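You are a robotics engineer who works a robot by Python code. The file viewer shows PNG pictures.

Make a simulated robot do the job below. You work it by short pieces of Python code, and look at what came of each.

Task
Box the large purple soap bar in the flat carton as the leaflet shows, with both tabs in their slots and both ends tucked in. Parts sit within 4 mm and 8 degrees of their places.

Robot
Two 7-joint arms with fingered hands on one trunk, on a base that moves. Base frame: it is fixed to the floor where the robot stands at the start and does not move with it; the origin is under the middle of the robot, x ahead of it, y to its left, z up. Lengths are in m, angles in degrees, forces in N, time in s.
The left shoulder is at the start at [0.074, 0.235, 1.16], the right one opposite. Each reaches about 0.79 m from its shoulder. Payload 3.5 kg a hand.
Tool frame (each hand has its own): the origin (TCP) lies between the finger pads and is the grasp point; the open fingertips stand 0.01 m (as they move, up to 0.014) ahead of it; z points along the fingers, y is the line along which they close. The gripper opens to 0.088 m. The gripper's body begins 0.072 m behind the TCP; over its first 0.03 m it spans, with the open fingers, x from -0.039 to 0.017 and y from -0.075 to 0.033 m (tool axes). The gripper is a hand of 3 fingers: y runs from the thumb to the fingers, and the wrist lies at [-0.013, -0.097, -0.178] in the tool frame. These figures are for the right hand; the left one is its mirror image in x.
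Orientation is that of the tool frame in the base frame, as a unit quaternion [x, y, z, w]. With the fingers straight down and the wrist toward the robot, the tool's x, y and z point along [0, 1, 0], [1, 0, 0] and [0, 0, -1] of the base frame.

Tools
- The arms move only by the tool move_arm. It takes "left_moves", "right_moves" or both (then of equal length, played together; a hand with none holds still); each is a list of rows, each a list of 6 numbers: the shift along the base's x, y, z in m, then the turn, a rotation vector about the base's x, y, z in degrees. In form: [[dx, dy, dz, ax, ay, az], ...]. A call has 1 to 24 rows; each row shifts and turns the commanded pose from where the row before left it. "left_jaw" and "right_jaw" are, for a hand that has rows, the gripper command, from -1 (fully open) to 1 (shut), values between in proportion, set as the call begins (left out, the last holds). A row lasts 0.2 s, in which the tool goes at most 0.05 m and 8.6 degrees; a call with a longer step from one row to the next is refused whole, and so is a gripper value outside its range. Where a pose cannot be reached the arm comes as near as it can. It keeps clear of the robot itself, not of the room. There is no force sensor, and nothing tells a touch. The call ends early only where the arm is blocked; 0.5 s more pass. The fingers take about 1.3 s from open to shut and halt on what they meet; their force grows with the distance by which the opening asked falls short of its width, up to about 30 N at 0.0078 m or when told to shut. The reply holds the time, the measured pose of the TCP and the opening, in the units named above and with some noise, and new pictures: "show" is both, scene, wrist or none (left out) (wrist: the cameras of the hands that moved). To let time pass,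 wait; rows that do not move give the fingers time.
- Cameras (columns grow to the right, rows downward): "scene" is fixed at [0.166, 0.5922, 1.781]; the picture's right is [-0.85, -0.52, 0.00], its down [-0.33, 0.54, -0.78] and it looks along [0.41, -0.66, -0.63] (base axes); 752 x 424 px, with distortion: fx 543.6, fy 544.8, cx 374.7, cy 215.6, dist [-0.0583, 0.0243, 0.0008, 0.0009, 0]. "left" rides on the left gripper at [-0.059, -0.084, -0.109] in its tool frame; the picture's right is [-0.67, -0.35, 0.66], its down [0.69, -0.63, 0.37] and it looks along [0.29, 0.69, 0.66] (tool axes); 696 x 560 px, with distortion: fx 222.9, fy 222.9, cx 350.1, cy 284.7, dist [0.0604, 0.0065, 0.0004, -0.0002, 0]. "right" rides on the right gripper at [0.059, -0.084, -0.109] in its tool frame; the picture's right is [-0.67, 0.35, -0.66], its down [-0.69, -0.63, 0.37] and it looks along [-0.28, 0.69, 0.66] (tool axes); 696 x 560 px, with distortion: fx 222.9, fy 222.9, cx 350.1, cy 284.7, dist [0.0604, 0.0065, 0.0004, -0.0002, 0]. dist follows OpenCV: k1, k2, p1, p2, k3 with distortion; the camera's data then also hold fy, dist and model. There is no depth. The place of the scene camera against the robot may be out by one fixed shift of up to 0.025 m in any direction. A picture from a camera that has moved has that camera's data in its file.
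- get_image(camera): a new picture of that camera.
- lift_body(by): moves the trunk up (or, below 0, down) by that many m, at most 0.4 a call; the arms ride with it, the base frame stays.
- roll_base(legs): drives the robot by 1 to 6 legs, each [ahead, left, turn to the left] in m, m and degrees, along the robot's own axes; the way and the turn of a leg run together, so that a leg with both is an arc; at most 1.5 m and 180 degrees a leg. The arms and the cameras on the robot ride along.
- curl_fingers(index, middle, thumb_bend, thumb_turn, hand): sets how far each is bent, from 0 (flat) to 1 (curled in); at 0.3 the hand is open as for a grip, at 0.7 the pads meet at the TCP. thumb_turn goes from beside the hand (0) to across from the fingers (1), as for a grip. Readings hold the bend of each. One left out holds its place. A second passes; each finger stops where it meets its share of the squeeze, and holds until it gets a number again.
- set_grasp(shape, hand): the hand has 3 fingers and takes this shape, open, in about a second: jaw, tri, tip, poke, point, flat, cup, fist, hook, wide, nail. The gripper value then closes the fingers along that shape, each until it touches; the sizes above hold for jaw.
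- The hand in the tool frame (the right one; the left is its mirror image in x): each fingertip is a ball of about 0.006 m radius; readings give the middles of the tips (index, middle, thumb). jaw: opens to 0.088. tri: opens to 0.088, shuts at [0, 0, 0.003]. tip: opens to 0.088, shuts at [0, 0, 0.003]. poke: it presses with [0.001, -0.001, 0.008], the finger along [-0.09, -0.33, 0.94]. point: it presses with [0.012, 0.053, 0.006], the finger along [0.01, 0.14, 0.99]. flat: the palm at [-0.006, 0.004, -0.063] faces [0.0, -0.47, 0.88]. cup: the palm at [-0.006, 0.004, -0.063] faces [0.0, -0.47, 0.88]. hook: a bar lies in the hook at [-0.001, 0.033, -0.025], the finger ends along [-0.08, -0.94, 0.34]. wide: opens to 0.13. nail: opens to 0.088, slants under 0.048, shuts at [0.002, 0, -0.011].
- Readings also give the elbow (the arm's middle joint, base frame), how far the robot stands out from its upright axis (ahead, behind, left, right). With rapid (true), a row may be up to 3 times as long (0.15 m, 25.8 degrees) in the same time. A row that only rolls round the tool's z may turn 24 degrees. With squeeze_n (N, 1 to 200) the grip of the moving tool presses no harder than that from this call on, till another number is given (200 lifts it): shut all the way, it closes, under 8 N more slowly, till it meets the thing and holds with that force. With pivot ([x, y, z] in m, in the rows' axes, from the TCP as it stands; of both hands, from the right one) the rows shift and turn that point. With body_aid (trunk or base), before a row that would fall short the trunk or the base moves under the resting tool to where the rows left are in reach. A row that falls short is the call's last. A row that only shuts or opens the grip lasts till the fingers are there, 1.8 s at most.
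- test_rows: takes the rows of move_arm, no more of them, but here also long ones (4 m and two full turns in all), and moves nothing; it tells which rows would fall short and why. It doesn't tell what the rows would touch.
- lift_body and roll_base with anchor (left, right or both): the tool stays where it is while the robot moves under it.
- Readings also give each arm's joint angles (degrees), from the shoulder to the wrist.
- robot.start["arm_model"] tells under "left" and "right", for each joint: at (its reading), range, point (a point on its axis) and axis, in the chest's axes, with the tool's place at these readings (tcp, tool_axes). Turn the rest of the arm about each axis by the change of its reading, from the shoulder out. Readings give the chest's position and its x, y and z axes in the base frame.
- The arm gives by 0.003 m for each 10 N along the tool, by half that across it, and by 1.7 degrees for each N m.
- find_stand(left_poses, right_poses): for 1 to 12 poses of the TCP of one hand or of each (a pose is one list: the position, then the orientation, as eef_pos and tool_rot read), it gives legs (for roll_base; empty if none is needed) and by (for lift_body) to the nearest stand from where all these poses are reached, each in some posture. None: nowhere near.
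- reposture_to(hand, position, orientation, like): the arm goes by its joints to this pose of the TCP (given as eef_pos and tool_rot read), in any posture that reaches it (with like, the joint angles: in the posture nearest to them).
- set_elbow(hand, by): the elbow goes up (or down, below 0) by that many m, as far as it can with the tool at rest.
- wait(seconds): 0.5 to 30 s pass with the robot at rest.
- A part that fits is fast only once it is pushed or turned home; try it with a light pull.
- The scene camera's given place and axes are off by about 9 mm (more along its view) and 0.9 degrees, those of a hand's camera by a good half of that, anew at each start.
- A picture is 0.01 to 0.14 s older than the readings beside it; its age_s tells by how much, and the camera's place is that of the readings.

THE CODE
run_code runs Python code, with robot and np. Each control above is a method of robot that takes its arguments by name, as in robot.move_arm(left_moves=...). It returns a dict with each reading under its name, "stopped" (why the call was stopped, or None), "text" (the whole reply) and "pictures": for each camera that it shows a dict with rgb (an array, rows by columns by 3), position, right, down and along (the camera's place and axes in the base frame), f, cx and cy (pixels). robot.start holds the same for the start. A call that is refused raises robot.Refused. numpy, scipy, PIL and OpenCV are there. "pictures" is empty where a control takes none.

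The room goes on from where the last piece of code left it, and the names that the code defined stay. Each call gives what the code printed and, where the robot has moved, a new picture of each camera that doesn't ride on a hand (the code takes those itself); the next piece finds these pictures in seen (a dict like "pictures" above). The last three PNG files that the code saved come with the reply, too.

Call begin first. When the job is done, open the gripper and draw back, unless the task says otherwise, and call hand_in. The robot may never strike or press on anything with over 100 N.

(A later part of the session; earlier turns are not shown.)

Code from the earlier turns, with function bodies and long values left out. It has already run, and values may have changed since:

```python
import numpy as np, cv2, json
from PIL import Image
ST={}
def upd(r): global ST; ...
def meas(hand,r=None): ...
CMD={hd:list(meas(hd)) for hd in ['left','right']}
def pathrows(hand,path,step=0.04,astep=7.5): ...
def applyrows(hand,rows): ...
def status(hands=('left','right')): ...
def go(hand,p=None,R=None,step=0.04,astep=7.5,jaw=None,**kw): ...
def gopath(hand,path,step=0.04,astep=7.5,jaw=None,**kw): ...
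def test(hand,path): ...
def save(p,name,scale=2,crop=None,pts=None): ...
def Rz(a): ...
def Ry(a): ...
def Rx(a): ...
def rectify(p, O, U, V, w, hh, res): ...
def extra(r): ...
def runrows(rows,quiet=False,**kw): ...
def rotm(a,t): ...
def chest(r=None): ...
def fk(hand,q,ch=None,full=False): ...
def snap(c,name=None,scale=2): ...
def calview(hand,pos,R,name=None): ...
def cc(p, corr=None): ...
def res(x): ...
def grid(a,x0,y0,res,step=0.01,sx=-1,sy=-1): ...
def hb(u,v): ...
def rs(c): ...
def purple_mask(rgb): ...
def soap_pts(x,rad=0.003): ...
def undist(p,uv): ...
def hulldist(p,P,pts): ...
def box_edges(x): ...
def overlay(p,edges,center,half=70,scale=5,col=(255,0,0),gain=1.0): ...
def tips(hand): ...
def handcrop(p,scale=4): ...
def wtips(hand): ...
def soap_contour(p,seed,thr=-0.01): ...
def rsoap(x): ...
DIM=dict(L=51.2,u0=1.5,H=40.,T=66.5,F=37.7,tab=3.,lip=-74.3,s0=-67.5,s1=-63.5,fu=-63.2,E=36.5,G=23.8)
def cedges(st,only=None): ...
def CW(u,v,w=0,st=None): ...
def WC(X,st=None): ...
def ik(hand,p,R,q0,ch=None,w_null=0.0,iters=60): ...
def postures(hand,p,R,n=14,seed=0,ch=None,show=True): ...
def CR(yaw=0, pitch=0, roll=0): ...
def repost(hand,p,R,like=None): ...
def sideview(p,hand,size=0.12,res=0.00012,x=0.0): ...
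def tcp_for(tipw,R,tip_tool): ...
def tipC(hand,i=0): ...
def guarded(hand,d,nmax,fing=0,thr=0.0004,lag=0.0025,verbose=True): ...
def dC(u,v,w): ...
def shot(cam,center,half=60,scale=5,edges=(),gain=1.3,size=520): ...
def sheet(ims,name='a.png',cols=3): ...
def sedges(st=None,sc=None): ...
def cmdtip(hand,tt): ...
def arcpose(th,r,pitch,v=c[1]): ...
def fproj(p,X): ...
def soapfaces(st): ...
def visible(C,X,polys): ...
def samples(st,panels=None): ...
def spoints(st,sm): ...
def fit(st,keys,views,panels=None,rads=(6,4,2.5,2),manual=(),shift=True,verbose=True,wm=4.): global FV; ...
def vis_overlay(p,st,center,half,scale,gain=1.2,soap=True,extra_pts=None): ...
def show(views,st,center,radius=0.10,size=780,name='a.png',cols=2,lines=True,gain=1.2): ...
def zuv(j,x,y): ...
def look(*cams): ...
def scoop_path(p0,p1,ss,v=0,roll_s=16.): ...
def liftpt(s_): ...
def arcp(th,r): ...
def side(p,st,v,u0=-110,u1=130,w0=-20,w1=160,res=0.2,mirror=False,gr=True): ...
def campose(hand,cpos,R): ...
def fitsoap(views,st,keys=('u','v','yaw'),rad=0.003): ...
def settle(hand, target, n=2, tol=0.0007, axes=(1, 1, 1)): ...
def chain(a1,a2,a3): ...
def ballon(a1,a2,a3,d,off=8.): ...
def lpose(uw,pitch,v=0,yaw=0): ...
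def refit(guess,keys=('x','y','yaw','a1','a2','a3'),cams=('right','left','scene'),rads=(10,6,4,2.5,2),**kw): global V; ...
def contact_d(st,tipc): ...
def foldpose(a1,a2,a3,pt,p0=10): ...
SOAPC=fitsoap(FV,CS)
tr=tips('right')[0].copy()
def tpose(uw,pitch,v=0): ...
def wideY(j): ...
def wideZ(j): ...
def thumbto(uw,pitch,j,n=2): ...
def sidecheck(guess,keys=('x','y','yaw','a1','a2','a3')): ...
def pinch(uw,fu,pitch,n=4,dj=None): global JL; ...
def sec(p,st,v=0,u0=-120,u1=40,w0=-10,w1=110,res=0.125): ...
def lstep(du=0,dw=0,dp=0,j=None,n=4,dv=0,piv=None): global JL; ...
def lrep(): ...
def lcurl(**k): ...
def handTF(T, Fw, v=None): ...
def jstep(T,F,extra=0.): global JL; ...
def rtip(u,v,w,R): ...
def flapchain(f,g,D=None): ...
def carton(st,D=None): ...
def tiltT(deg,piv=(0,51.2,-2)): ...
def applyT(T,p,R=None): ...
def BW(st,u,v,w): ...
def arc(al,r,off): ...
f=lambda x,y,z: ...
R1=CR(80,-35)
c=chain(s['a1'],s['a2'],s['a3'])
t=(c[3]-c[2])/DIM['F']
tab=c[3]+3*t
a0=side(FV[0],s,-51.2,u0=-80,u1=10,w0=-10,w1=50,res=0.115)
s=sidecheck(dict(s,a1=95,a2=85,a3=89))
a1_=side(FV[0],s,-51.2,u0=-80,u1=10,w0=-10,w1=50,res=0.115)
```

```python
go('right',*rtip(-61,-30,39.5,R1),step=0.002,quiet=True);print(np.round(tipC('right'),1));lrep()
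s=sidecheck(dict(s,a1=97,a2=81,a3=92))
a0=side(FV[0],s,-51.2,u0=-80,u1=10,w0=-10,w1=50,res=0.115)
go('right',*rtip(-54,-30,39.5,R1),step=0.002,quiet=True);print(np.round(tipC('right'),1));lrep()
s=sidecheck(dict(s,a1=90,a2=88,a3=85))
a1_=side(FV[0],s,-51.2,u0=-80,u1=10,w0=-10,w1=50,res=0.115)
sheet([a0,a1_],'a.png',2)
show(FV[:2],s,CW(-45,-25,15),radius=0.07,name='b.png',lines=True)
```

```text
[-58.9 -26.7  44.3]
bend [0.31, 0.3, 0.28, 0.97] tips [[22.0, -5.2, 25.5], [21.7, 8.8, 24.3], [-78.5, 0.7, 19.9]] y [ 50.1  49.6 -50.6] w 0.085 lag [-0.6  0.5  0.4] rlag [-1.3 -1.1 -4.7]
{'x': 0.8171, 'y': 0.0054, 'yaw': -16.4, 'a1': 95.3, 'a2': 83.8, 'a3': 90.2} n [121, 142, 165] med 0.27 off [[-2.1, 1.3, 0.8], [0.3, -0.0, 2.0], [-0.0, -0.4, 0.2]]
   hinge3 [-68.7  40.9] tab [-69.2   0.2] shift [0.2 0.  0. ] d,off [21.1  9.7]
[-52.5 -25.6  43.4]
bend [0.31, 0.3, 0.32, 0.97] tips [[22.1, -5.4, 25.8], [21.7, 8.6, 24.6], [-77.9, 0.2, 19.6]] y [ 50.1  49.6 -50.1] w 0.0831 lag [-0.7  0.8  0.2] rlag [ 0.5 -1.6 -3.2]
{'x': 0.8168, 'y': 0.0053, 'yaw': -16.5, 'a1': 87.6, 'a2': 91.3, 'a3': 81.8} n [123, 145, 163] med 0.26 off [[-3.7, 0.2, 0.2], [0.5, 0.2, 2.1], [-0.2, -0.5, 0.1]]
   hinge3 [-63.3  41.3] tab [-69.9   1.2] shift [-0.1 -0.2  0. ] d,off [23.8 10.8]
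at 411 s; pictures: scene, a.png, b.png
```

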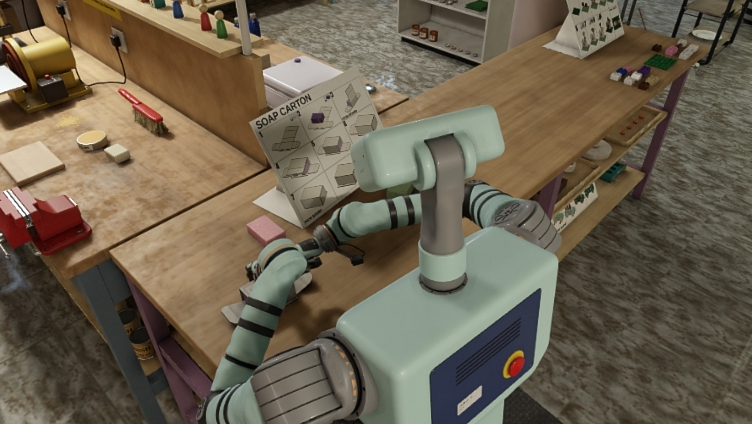

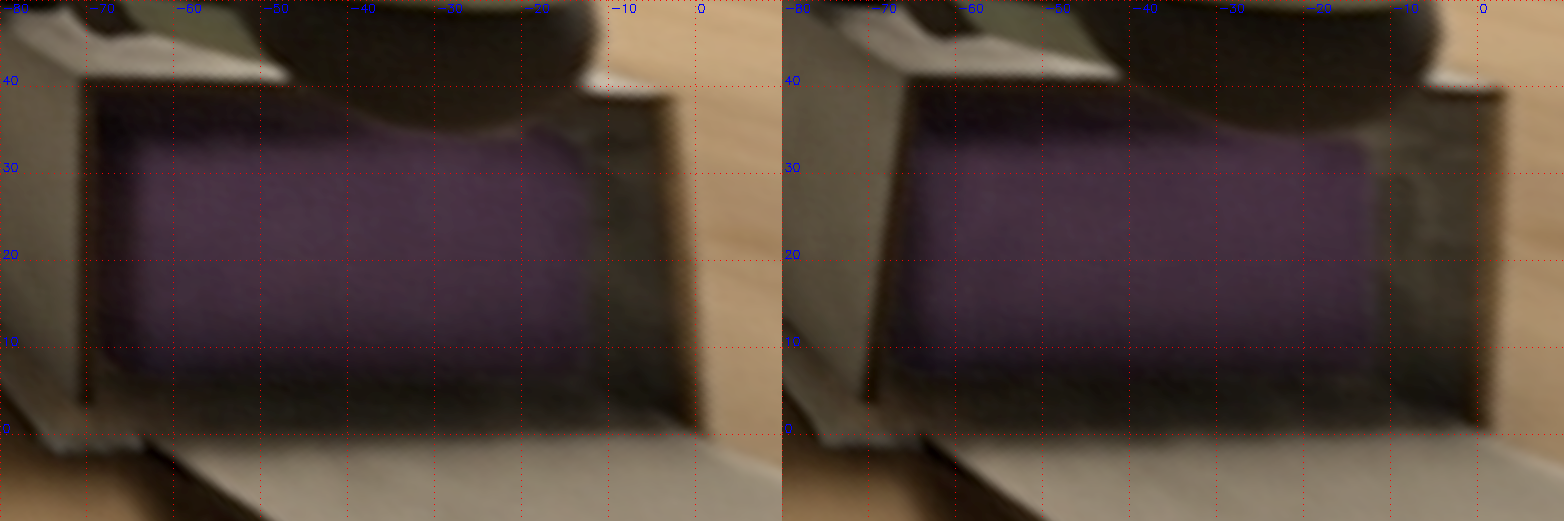

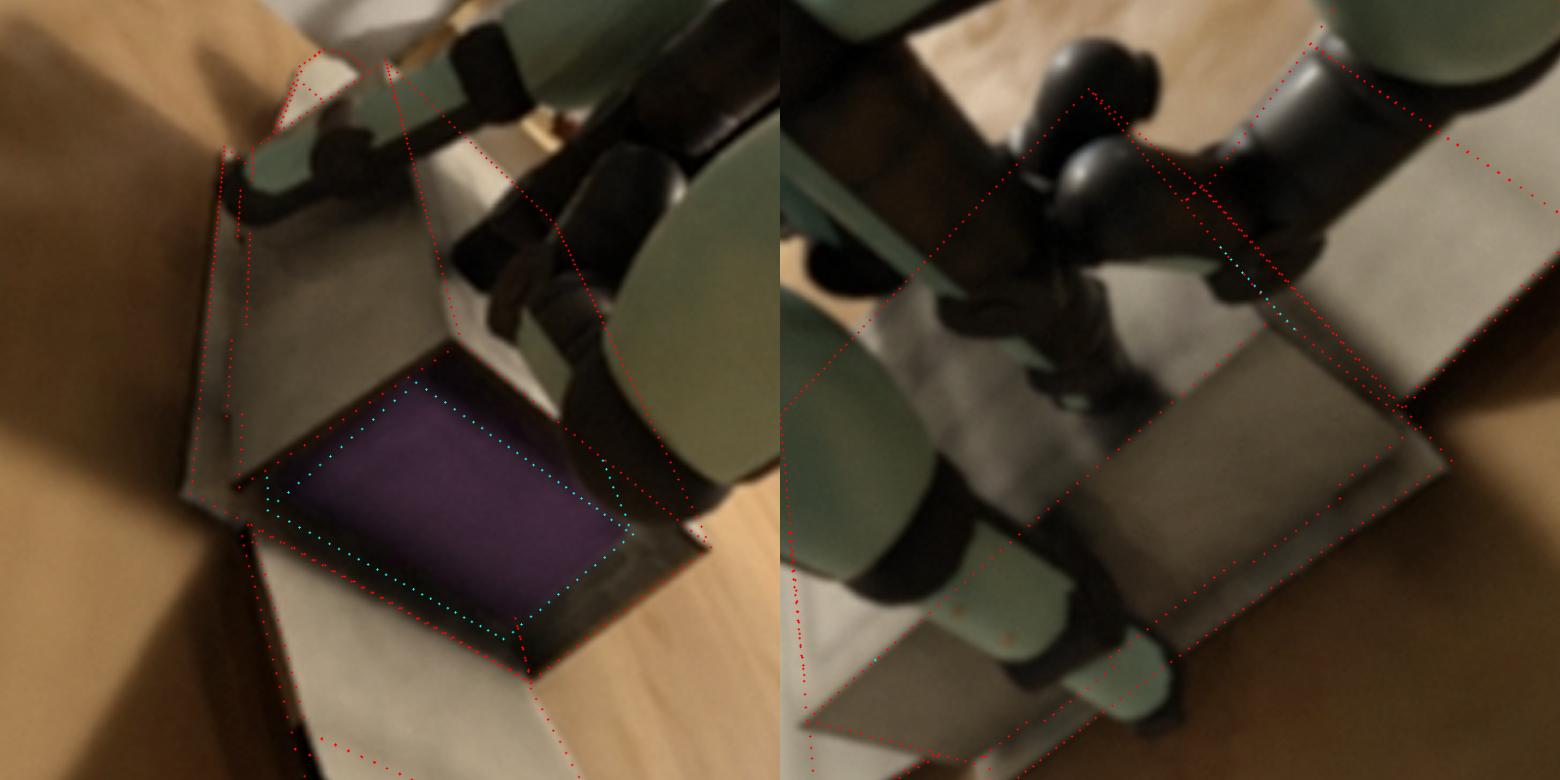

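```python
go('right',*rtip(-55.5,-30,41.3,R1),step=0.002,quiet=True);print(np.round(tipC('right'),1))
lstep(du=-1,dw=-2,dp=-3,piv=(10,0,25))
lcurl(index=0.38,middle=0.38,thumb_bend=0.42)
upd(robot.wait(seconds=0.8));lrep()
s=sidecheck(dict(s,a1=90,a2=90,a3=89))
Image.fromarray(side(FV[0],s,-51.2,u0=-90,u1=10,w0=-10,w1=50,res=0.08)).save('a.png')
show(FV[:2],s,CW(-66,-25,5),radius=0.045,name='b.png',lines=False,gain=1.8)
```

```text
[-52.4 -27.2  44.3]
j -1 tips [[20.2, -6.1, 22.3], [19.9, 7.9, 21.1], [-79.4, -0.5, 11.3]] y [ 50.1  49.6 -50.1] cmd 70.8 w 0.0831 lag [0.2 1.5 2.1]
bend [0.35, 0.38, 0.34, 0.97] tips [[15.4, -6.7, 20.4], [11.8, 8.3, 19.1], [-78.9, -1.4, 11.6]] y [ 44.9  41.1 -49.8] w 0.0805 lag [-0.1  1.3  2.1] rlag [-1.1  0.5 -1.9]
bend [0.34, 0.38, 0.37, 0.97] tips [[16.4, -6.5, 20.5], [11.6, 8.0, 19.1], [-73.8, -2.5, 11.2]] y [ 46.1  41.1 -44.6] w 0.0748 lag [0.2 1.5 2.1] rlag [-0.9  0.6 -2. ]
{'x': 0.8177, 'y': 0.0054, 'yaw': -16.2, 'a1': 89.8, 'a2': 88.3, 'a3': 83.1} n [121, 139, 167] med 0.28 off [[-4.0, 0.3, 0.8], [-0.1, -0.0, 1.1], [0.2, -0.3, 0.3]]
   hinge3 [-64.9  42.2] tab [-71.1   2. ] shift [0.7 0.2 0. ] d,off [32.1  4.9]
at 415 s; pictures: scene, a.png, b.png
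```

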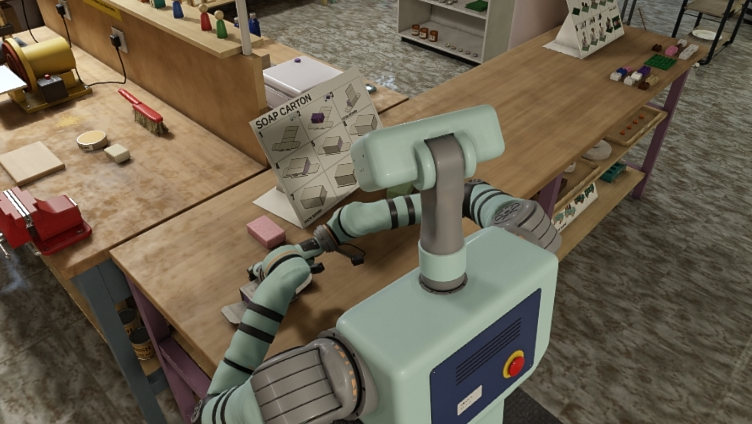

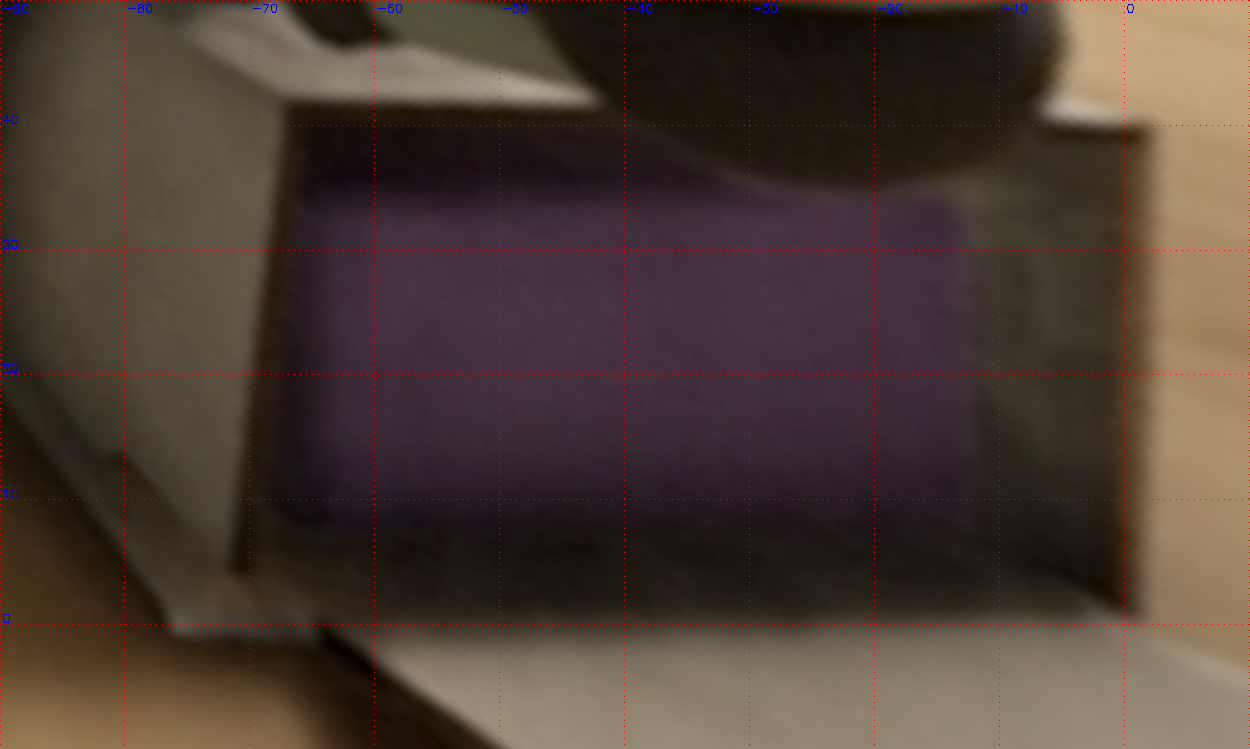

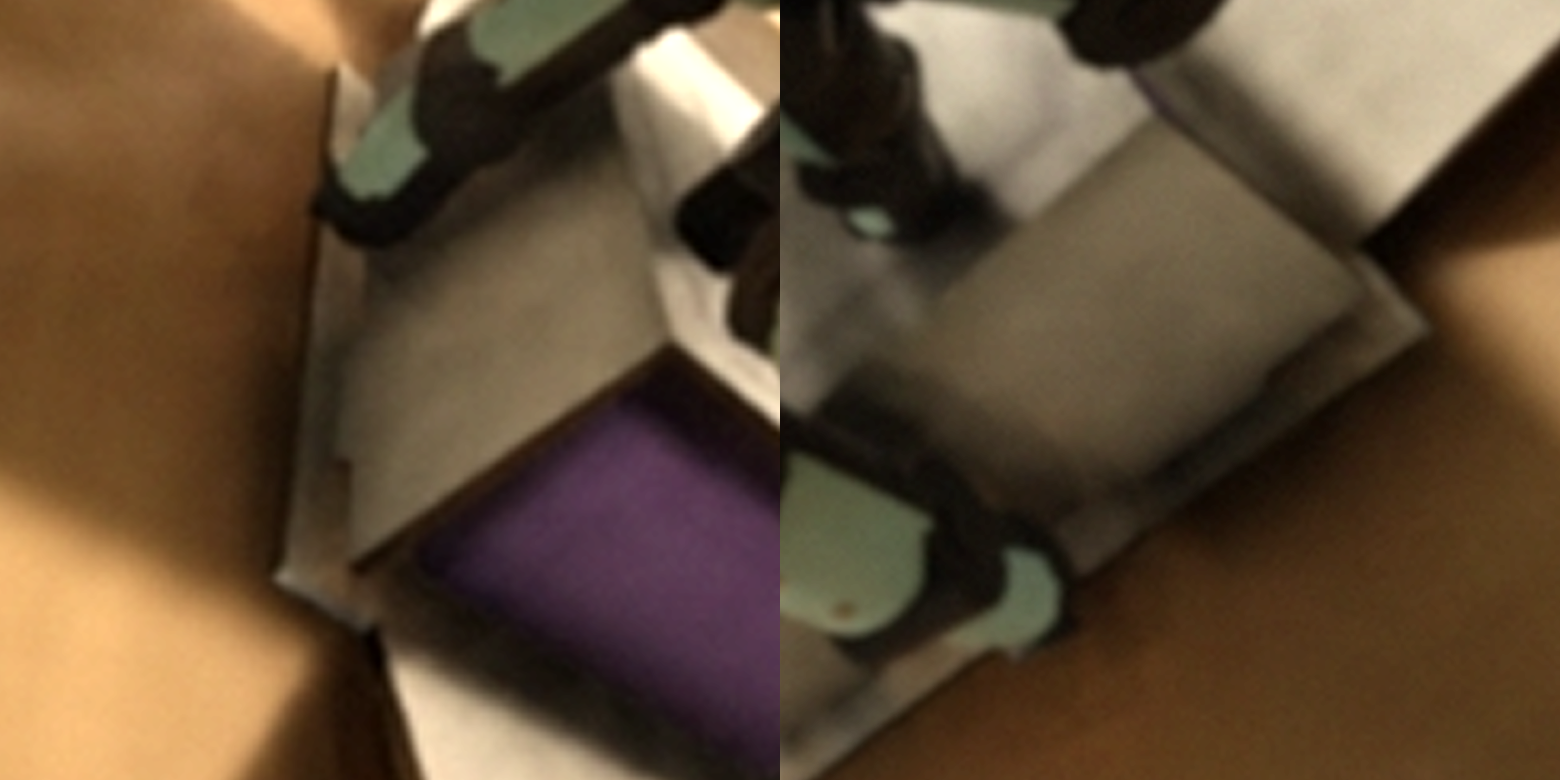

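```python
upd(robot.wait(seconds=1.0));lrep()
runrows({'left':[[0]*6]},quiet=True,squeeze_n=8)
lcurl(thumb_bend=0.42)
upd(robot.wait(seconds=1.0));lrep()
s=sidecheck(dict(s,a1=90,a2=90,a3=89))
Image.fromarray(side(FV[0],s,-51.2,u0=-90,u1=10,w0=-10,w1=50,res=0.08)).save('a.png')
show(FV[:2],s,CW(-66,-25,5),radius=0.045,name='b.png',lines=False,gain=1.8)
```

```text
bend [0.34, 0.38, 0.42, 0.98] tips [[16.3, -6.3, 20.4], [11.5, 8.2, 19.0], [-67.1, -1.2, 11.6]] y [ 46.1  41.1 -37.8] w 0.0689 lag [0.2 1.3 2.2] rlag [-0.7 -0.2 -1.6]
bend [0.37, 0.38, 0.43, 0.98] tips [[12.8, -4.3, 20.0], [12.6, 9.0, 19.5], [-66.7, -1.1, 11.7]] y [ 41.7  41.4 -38.2] w 0.0654 lag [-0.6  0.6  1.8] rlag [-0.8 -0.1 -1.4]
bend [0.37, 0.38, 0.43, 0.98] tips [[12.7, -4.3, 19.9], [12.5, 9.0, 19.4], [-66.7, -1.2, 11.6]] y [ 41.7  41.4 -38.2] w 0.0654 lag [-0.5  0.6  1.9] rlag [-0.8 -0.1 -1.4]
{'x': 0.818, 'y': 0.0052, 'yaw': -16.7, 'a1': 90.6, 'a2': 88.7, 'a3': 88.8} n [138, 157, 170] med 0.29 off [[-5.3, 0.4, 2.8], [0.2, 0.0, 1.6], [-0.1, -0.4, 0.1]]
   hinge3 [-65.4  40.7] tab [-66.7   0. ] shift [1.1 0.1 0. ] d,off [29.2  1.5]
at 419 s; pictures: scene, a.png, b.png
```

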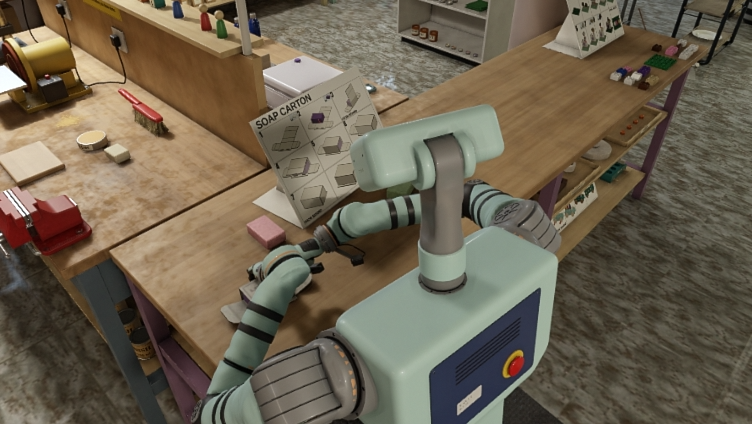

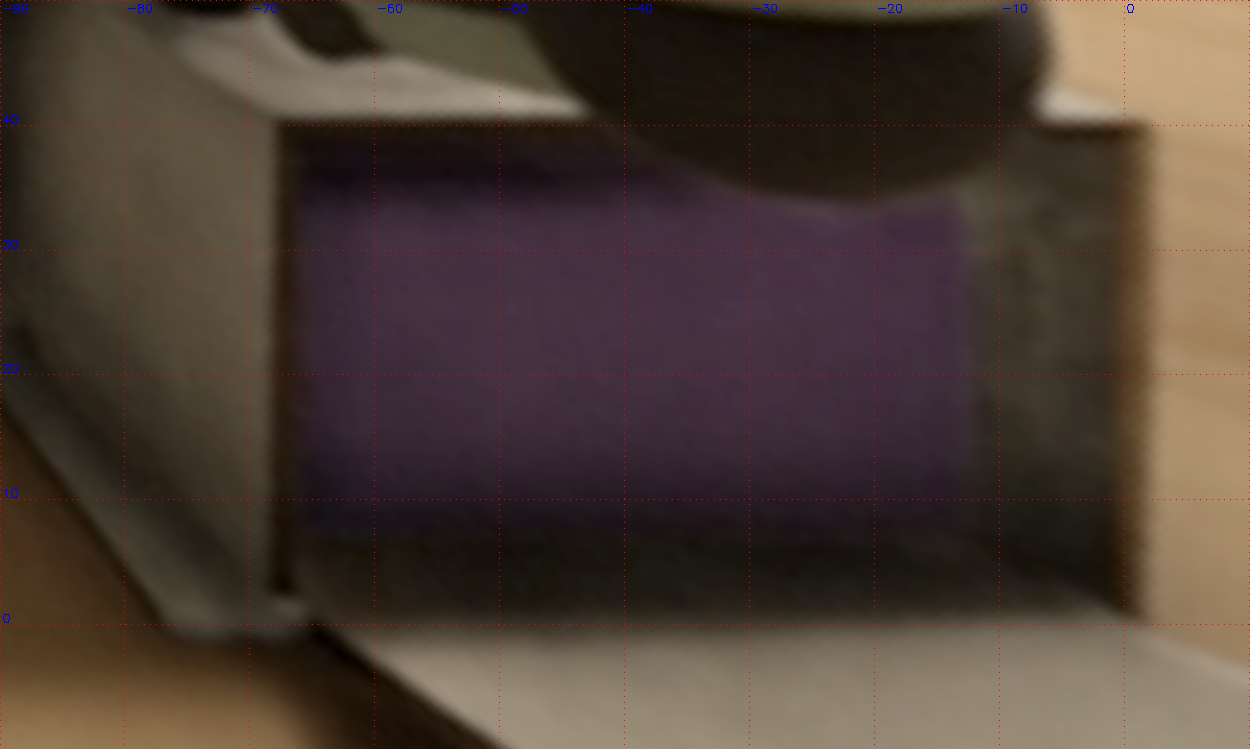

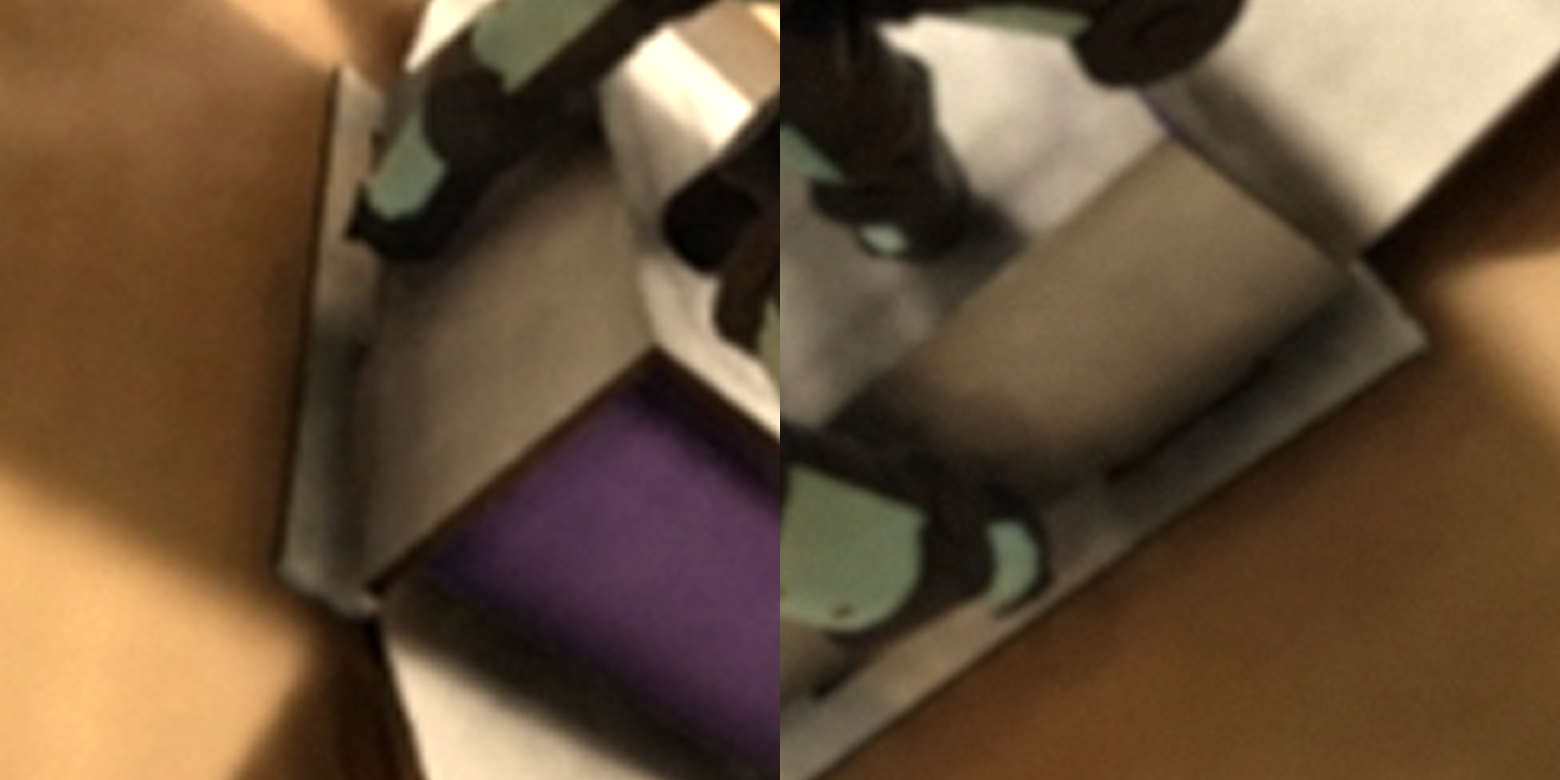

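```python
go('right',*rtip(-55.5,-30,35,R1),step=0.002,quiet=True);print(np.round(tipC('right'),1));lrep()
upd(robot.set_grasp(shape='jaw',hand='left'));upd(robot.wait(seconds=0.6));lrep()
gopath('right',[rtip(-55.5,-30,50,R1),rtip(-50,-45,70,R1),rtip(-45,-90,85,R1)],step=0.012,quiet=True)
s=refit(dict(s,a1=91,a2=90,a3=89),('x','y','yaw','a1','a2','a3','r1','r2','l1','l2'));print(chain(s['a1'],s['a2'],s['a3']))
Image.fromarray(side(FV[0],s,-51.2,u0=-90,u1=10,w0=-10,w1=50,res=0.08)).save('a.png')
show(FV,s,CW(-35,-10,15),radius=0.11,name='b.png',lines=True)
```

```text
[-54.5 -25.3  41.7]
bend [0.37, 0.38, 0.43, 0.98] tips [[12.4, -4.3, 20.1], [12.2, 9.0, 19.6], [-67.1, -1.1, 11.8]] y [ 41.7  41.4 -38.2] w 0.0653 lag [-0.2  0.6  1.7] rlag [ 0.1  0.3 -5.5]
bend [0.3, 0.3, 0.3, 0.97] tips [[20.0, -5.7, 22.4], [20.7, 9.0, 22.3], [-78.0, 0.4, 11.9]] y [ 49.   49.6 -49.6] w 0.0869 lag [-0.6  1.1  1.2] rlag [ 0.  -0.1 -5.6]
{'x': 0.8165, 'y': 0.0044, 'yaw': -16.7, 'a1': 89.9, 'a2': 91.4, 'a3': 86.6, 'r1': 17.5, 'r2': 1.6, 'l1': 16.6, 'l2': 4.6} n [174, 221, 171] med 0.26 off [[-1.3, 0.2, 1.7], [1.5, -2.4, -0.6], [0.0, 0.0, 0.1]]
[[  1.5      0.    ]
 [  1.589   39.9999]
 [-64.894   38.4947]
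 [-66.2455   0.819 ]]
at 424 s; pictures: scene, a.png, b.png
```

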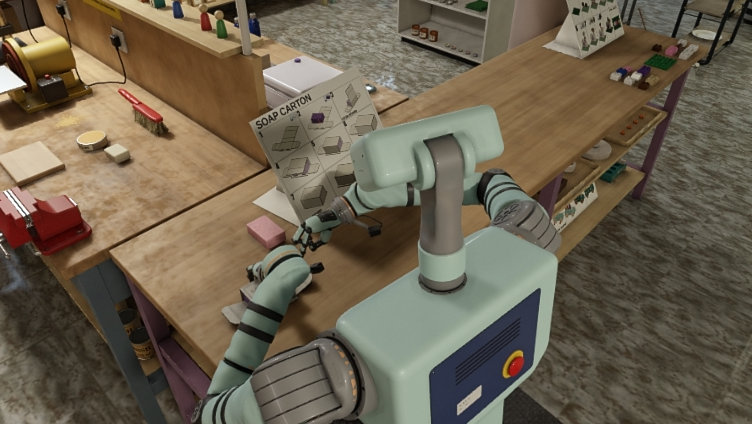

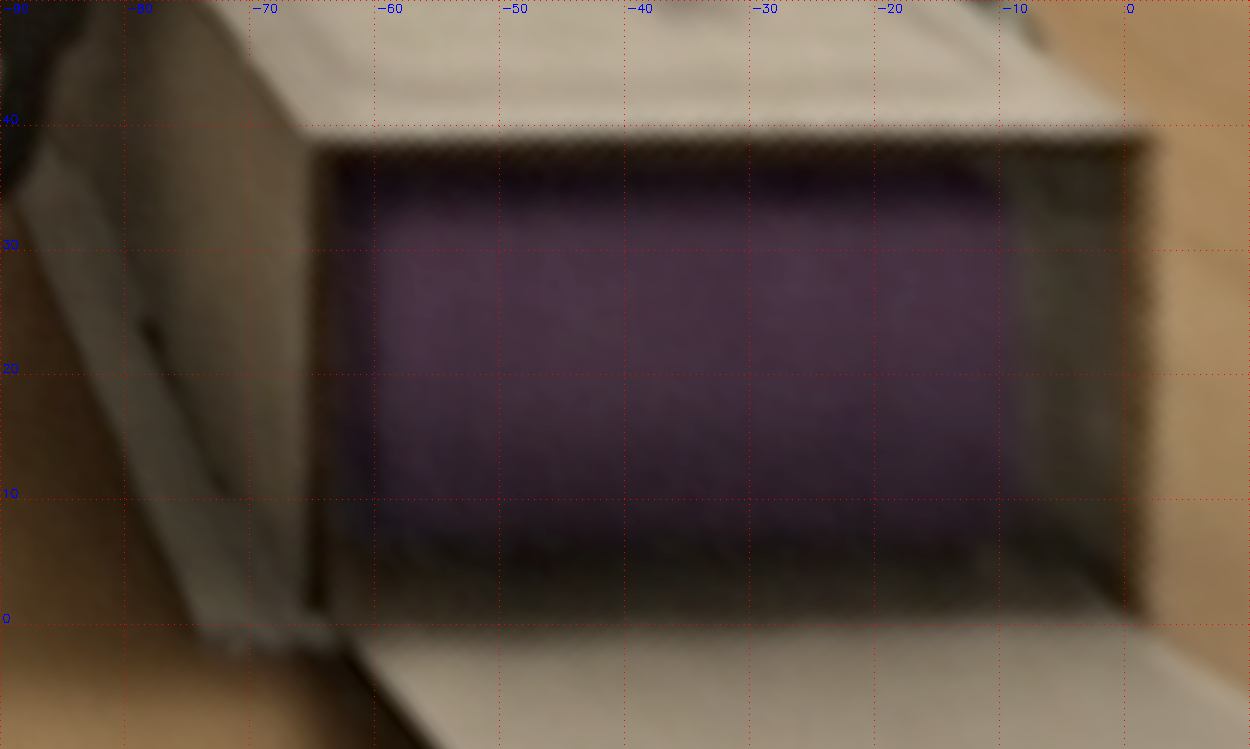

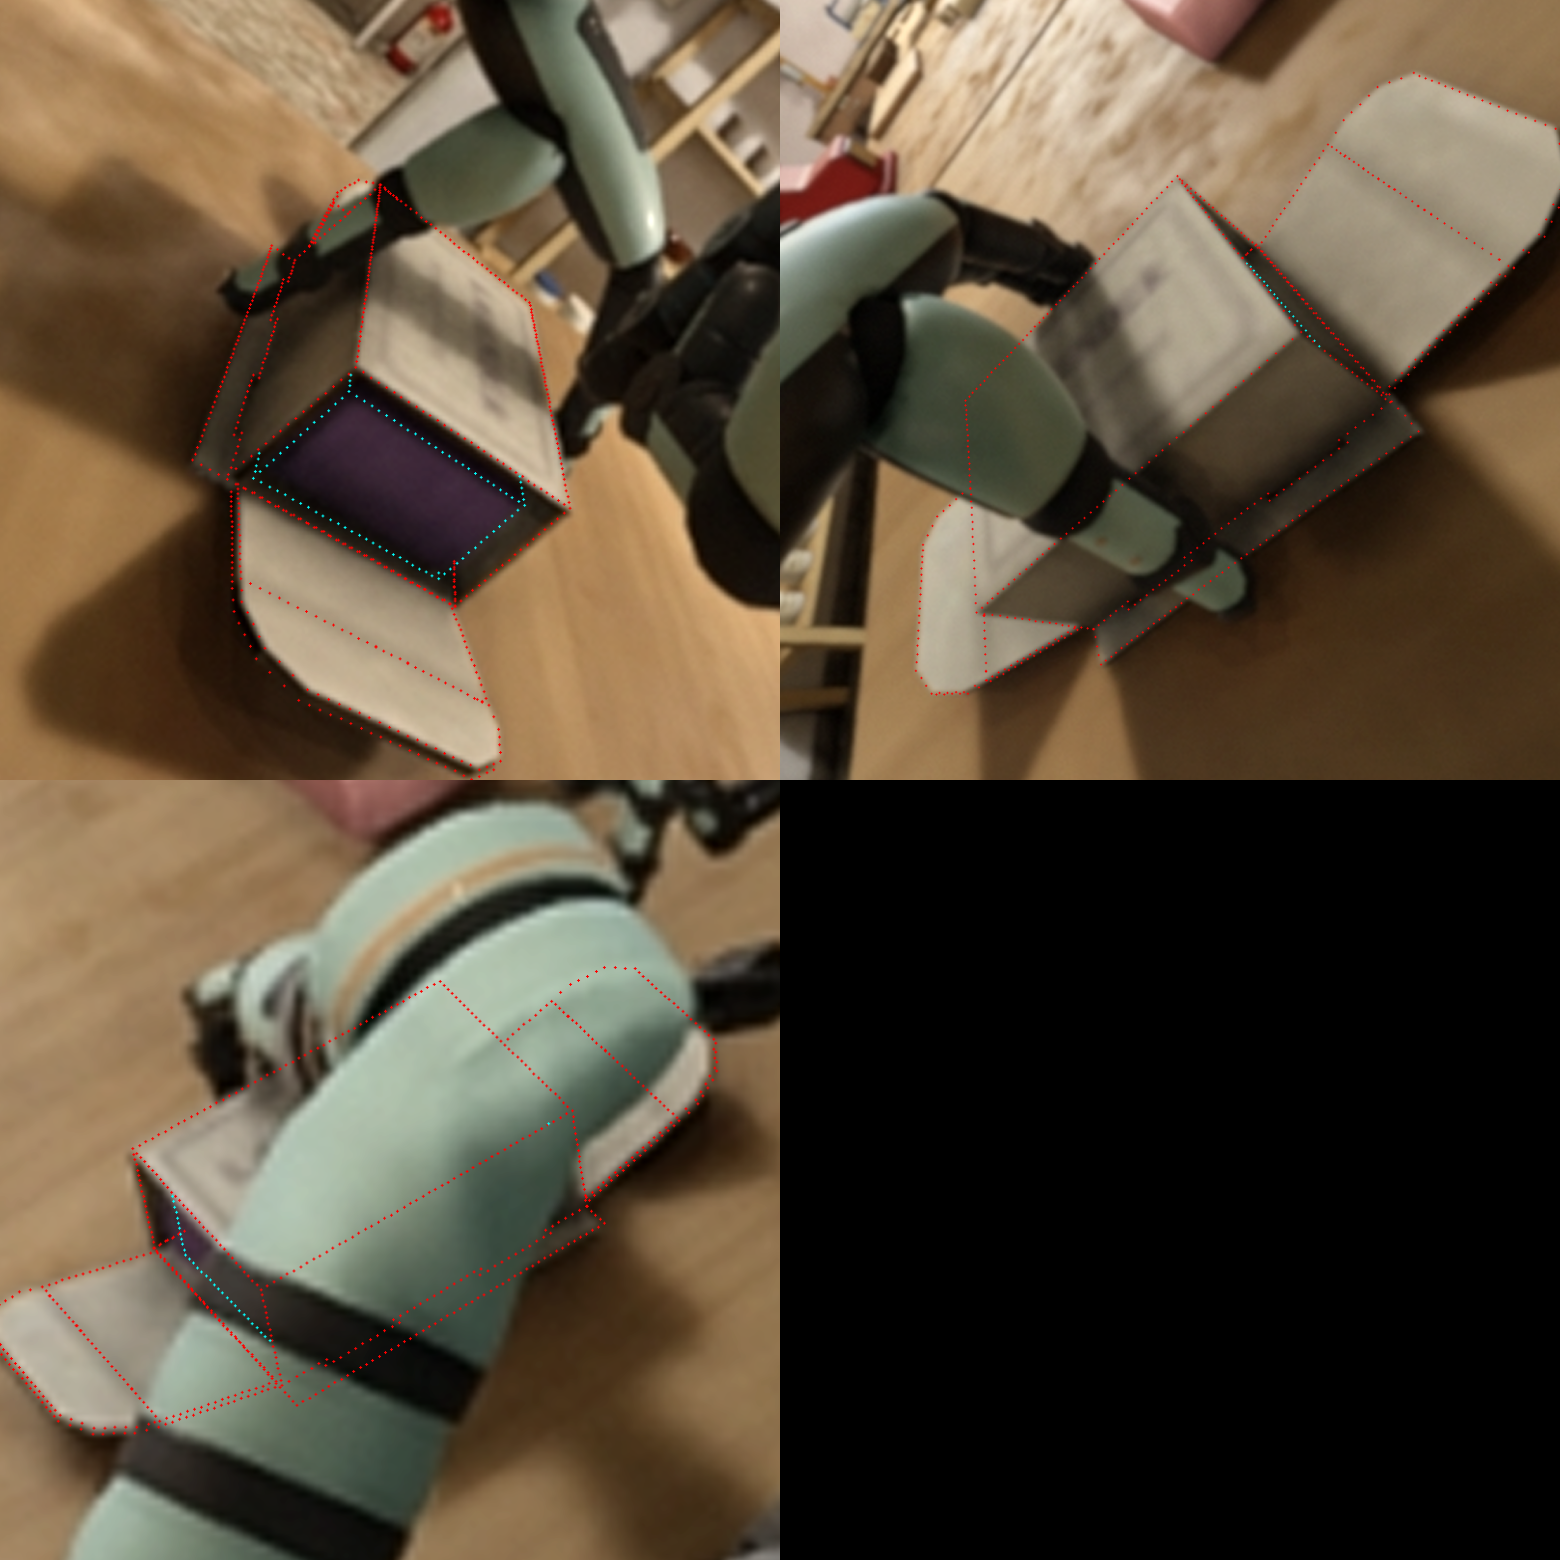

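```python
CS=dict(s);VR=FV[0]
pl,Rl=CMD['left']
RLs=CR(-80,-35);tl=tr*[-1,1,1]
def ltip(u,v,w,R): return (tcp_for(CW(u,v,w),R,tl),R)
path=[(pl+[0,0,0.05],Rl),(CW(-30,40,100),CR(-35,-20)),ltip(-45,90,85,RLs)]
print(test('left',path)['text'])
gopath('left',path,step=0.025,astep=7)
upd(robot.set_grasp(shape='poke',hand='left'));print(tips('left'),ST['left_elbow'])
s=refit(dict(s),('x','y','yaw','a1','a2','a3','r1','r2','l1','l2'));CS=dict(s)
def bright(a,g=0.6): return np.clip(255*(a/255.)**g*1.15,0,255).astype(np.uint8)
ims=[bright(side(FV[0],s,-45.5,u0=-72,u1=8,w0=-10,w1=45,res=0.1)),bright(side(FV[1],s,45.5,u0=-72,u1=8,w0=-10,w1=45,res=0.1))]
sheet(ims,'a.png',2)
show(FV,s,CW(-35,0,15),radius=0.11,name='b.png',lines=True)
```

```text
every row is in reach
left fingertips at the last pose, as now bent (base frame): [[0.792, 0.063, 0.974], [0.806, 0.06, 0.974], [0.806, 0.143, 0.918]]
left pos [0.8021 0.1023 0.9468] err mm [ 0.8 -1.3 -2.6] rot err [0.3 0.1 0.3] w 0.0853 q [28.2, 50.1, -13.1, 105.5, 130.5, -70.0, -36.2]
[[-0.0005  0.0051  0.0048]
 [ 0.0077 -0.003  -0.0347]
 [-0.0104  0.0017 -0.0318]] [0.6305, 0.4729, 0.9703]
{'x': 0.8188, 'y': 0.0055, 'yaw': -16.9, 'a1': 89.7, 'a2': 91.8, 'a3': 85.3, 'r1': 17.4, 'r2': 5.1, 'l1': 16.8, 'l2': 8.4} n [225, 242, 311] med 0.23 off [[-0.2, 0.1, 2.4], [-0.0, -0.4, 0.6], [2.0, 0.2, 0.3]]
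at 430 s; pictures: scene, a.png, b.png
```

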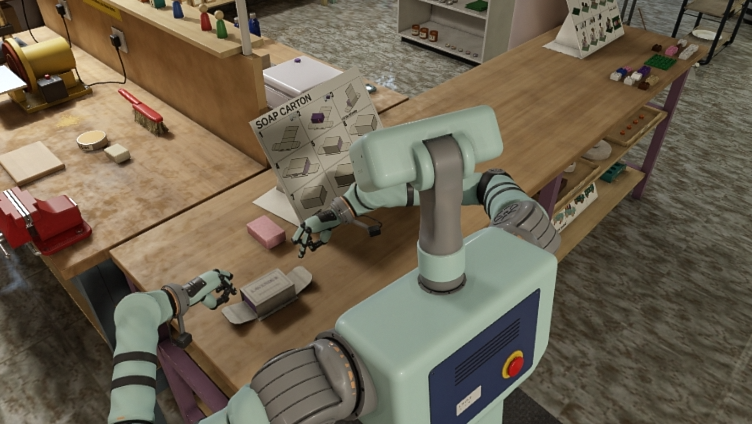

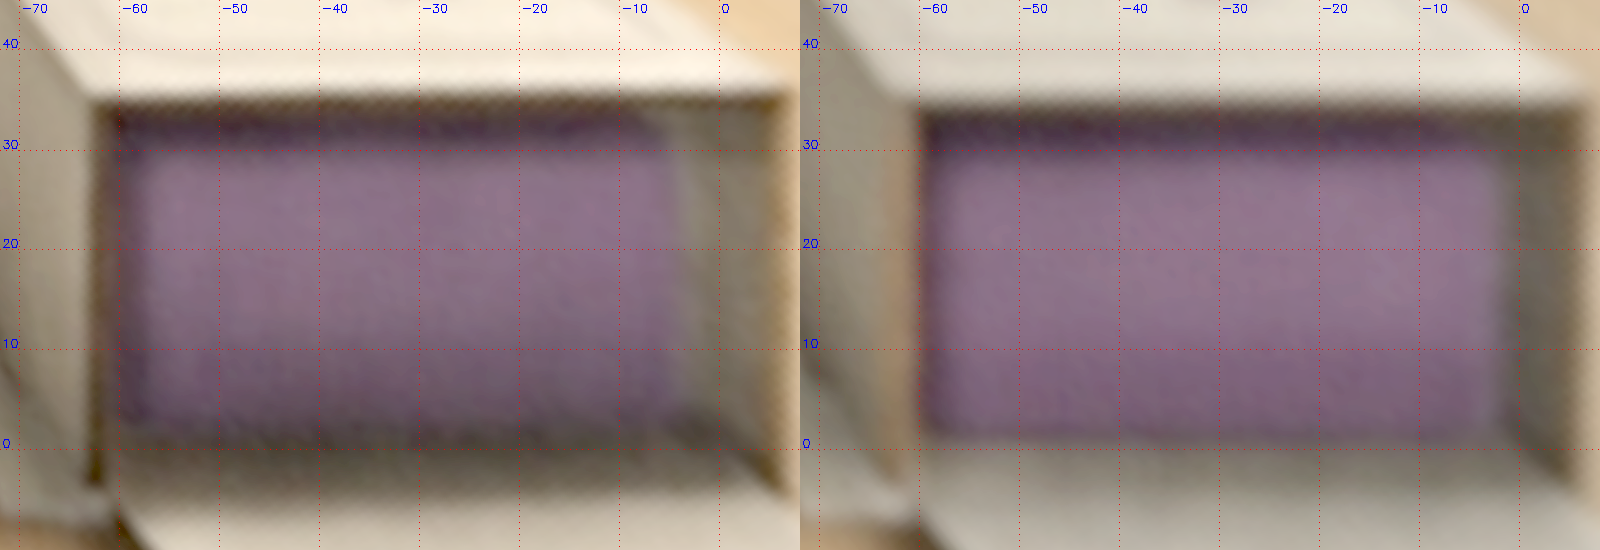

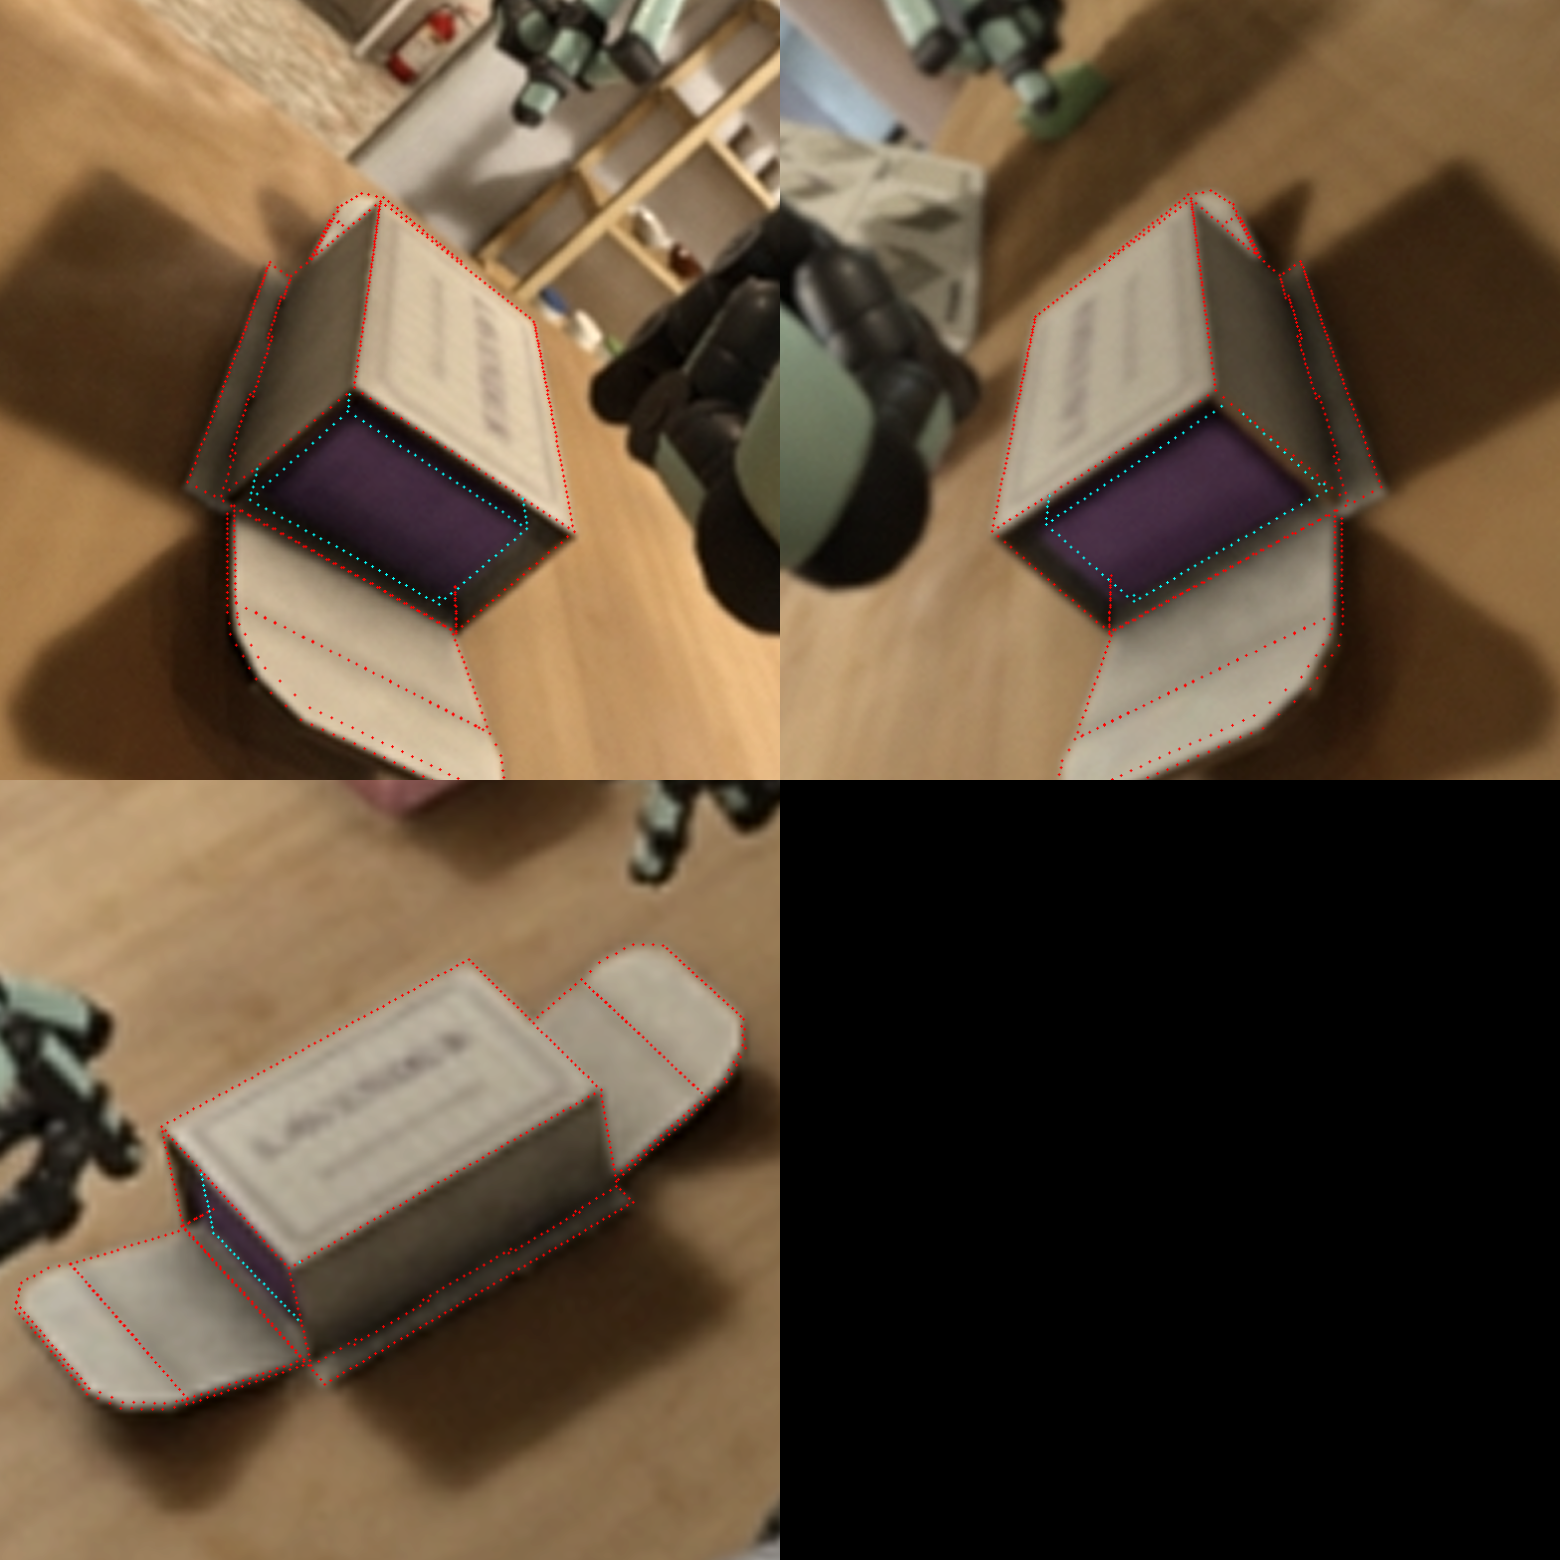

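```python
SOAPC.update(u=-31.2,v=0.4,yaw=0.)
CS.update(a1=90.3,a2=91,a3=88)
RLp=CR(12,-38)
path=[ltip(-45,60,95,CR(-40,-35)),ltip(-50,22,70,RLp)]
print(test('left',path)['text'])
gopath('left',path,step=0.025,astep=7,squeeze_n=200)
upd(robot.wait(seconds=0.5));print(tips('left'),ST['left_elbow'],np.round(tipC('left'),1))
s=refit(dict(CS),('x','y','yaw','r1','r2'))
show(FV,s,CW(-35,-40,25),radius=0.10,name='b.png',lines=True)
```

```text
every row is in reach
left fingertips at the last pose, as now bent (base frame): [[0.782, 0.041, 0.932], [0.754, 0.053, 0.959], [0.758, 0.035, 0.959]]
left pos [0.7764 0.0427 0.9321] err mm [-0.6 -0.4 -2.3] rot err [-0.3  0.3  0.5] w 0.0 q [16.2, 2.9, -38.3, 127.8, -21.6, -97.2, 72.4]
[[-0.0027  0.0014  0.0028]
 [ 0.0074 -0.003  -0.0399]
 [-0.0046 -0.0021 -0.0338]] [0.4967, 0.2855, 0.8502] [-47.9  21.3  68.4]
{'x': 0.8164, 'y': 0.005, 'yaw': -16.9, 'r1': 17.8, 'r2': 1.0} n [221, 261, 275] med 0.25 off [[-2.2, 1.2, 0.2], [2.8, -0.2, 0.8], [0.0, -0.2, 0.3]]
at 434 s; pictures: scene, b.png
```

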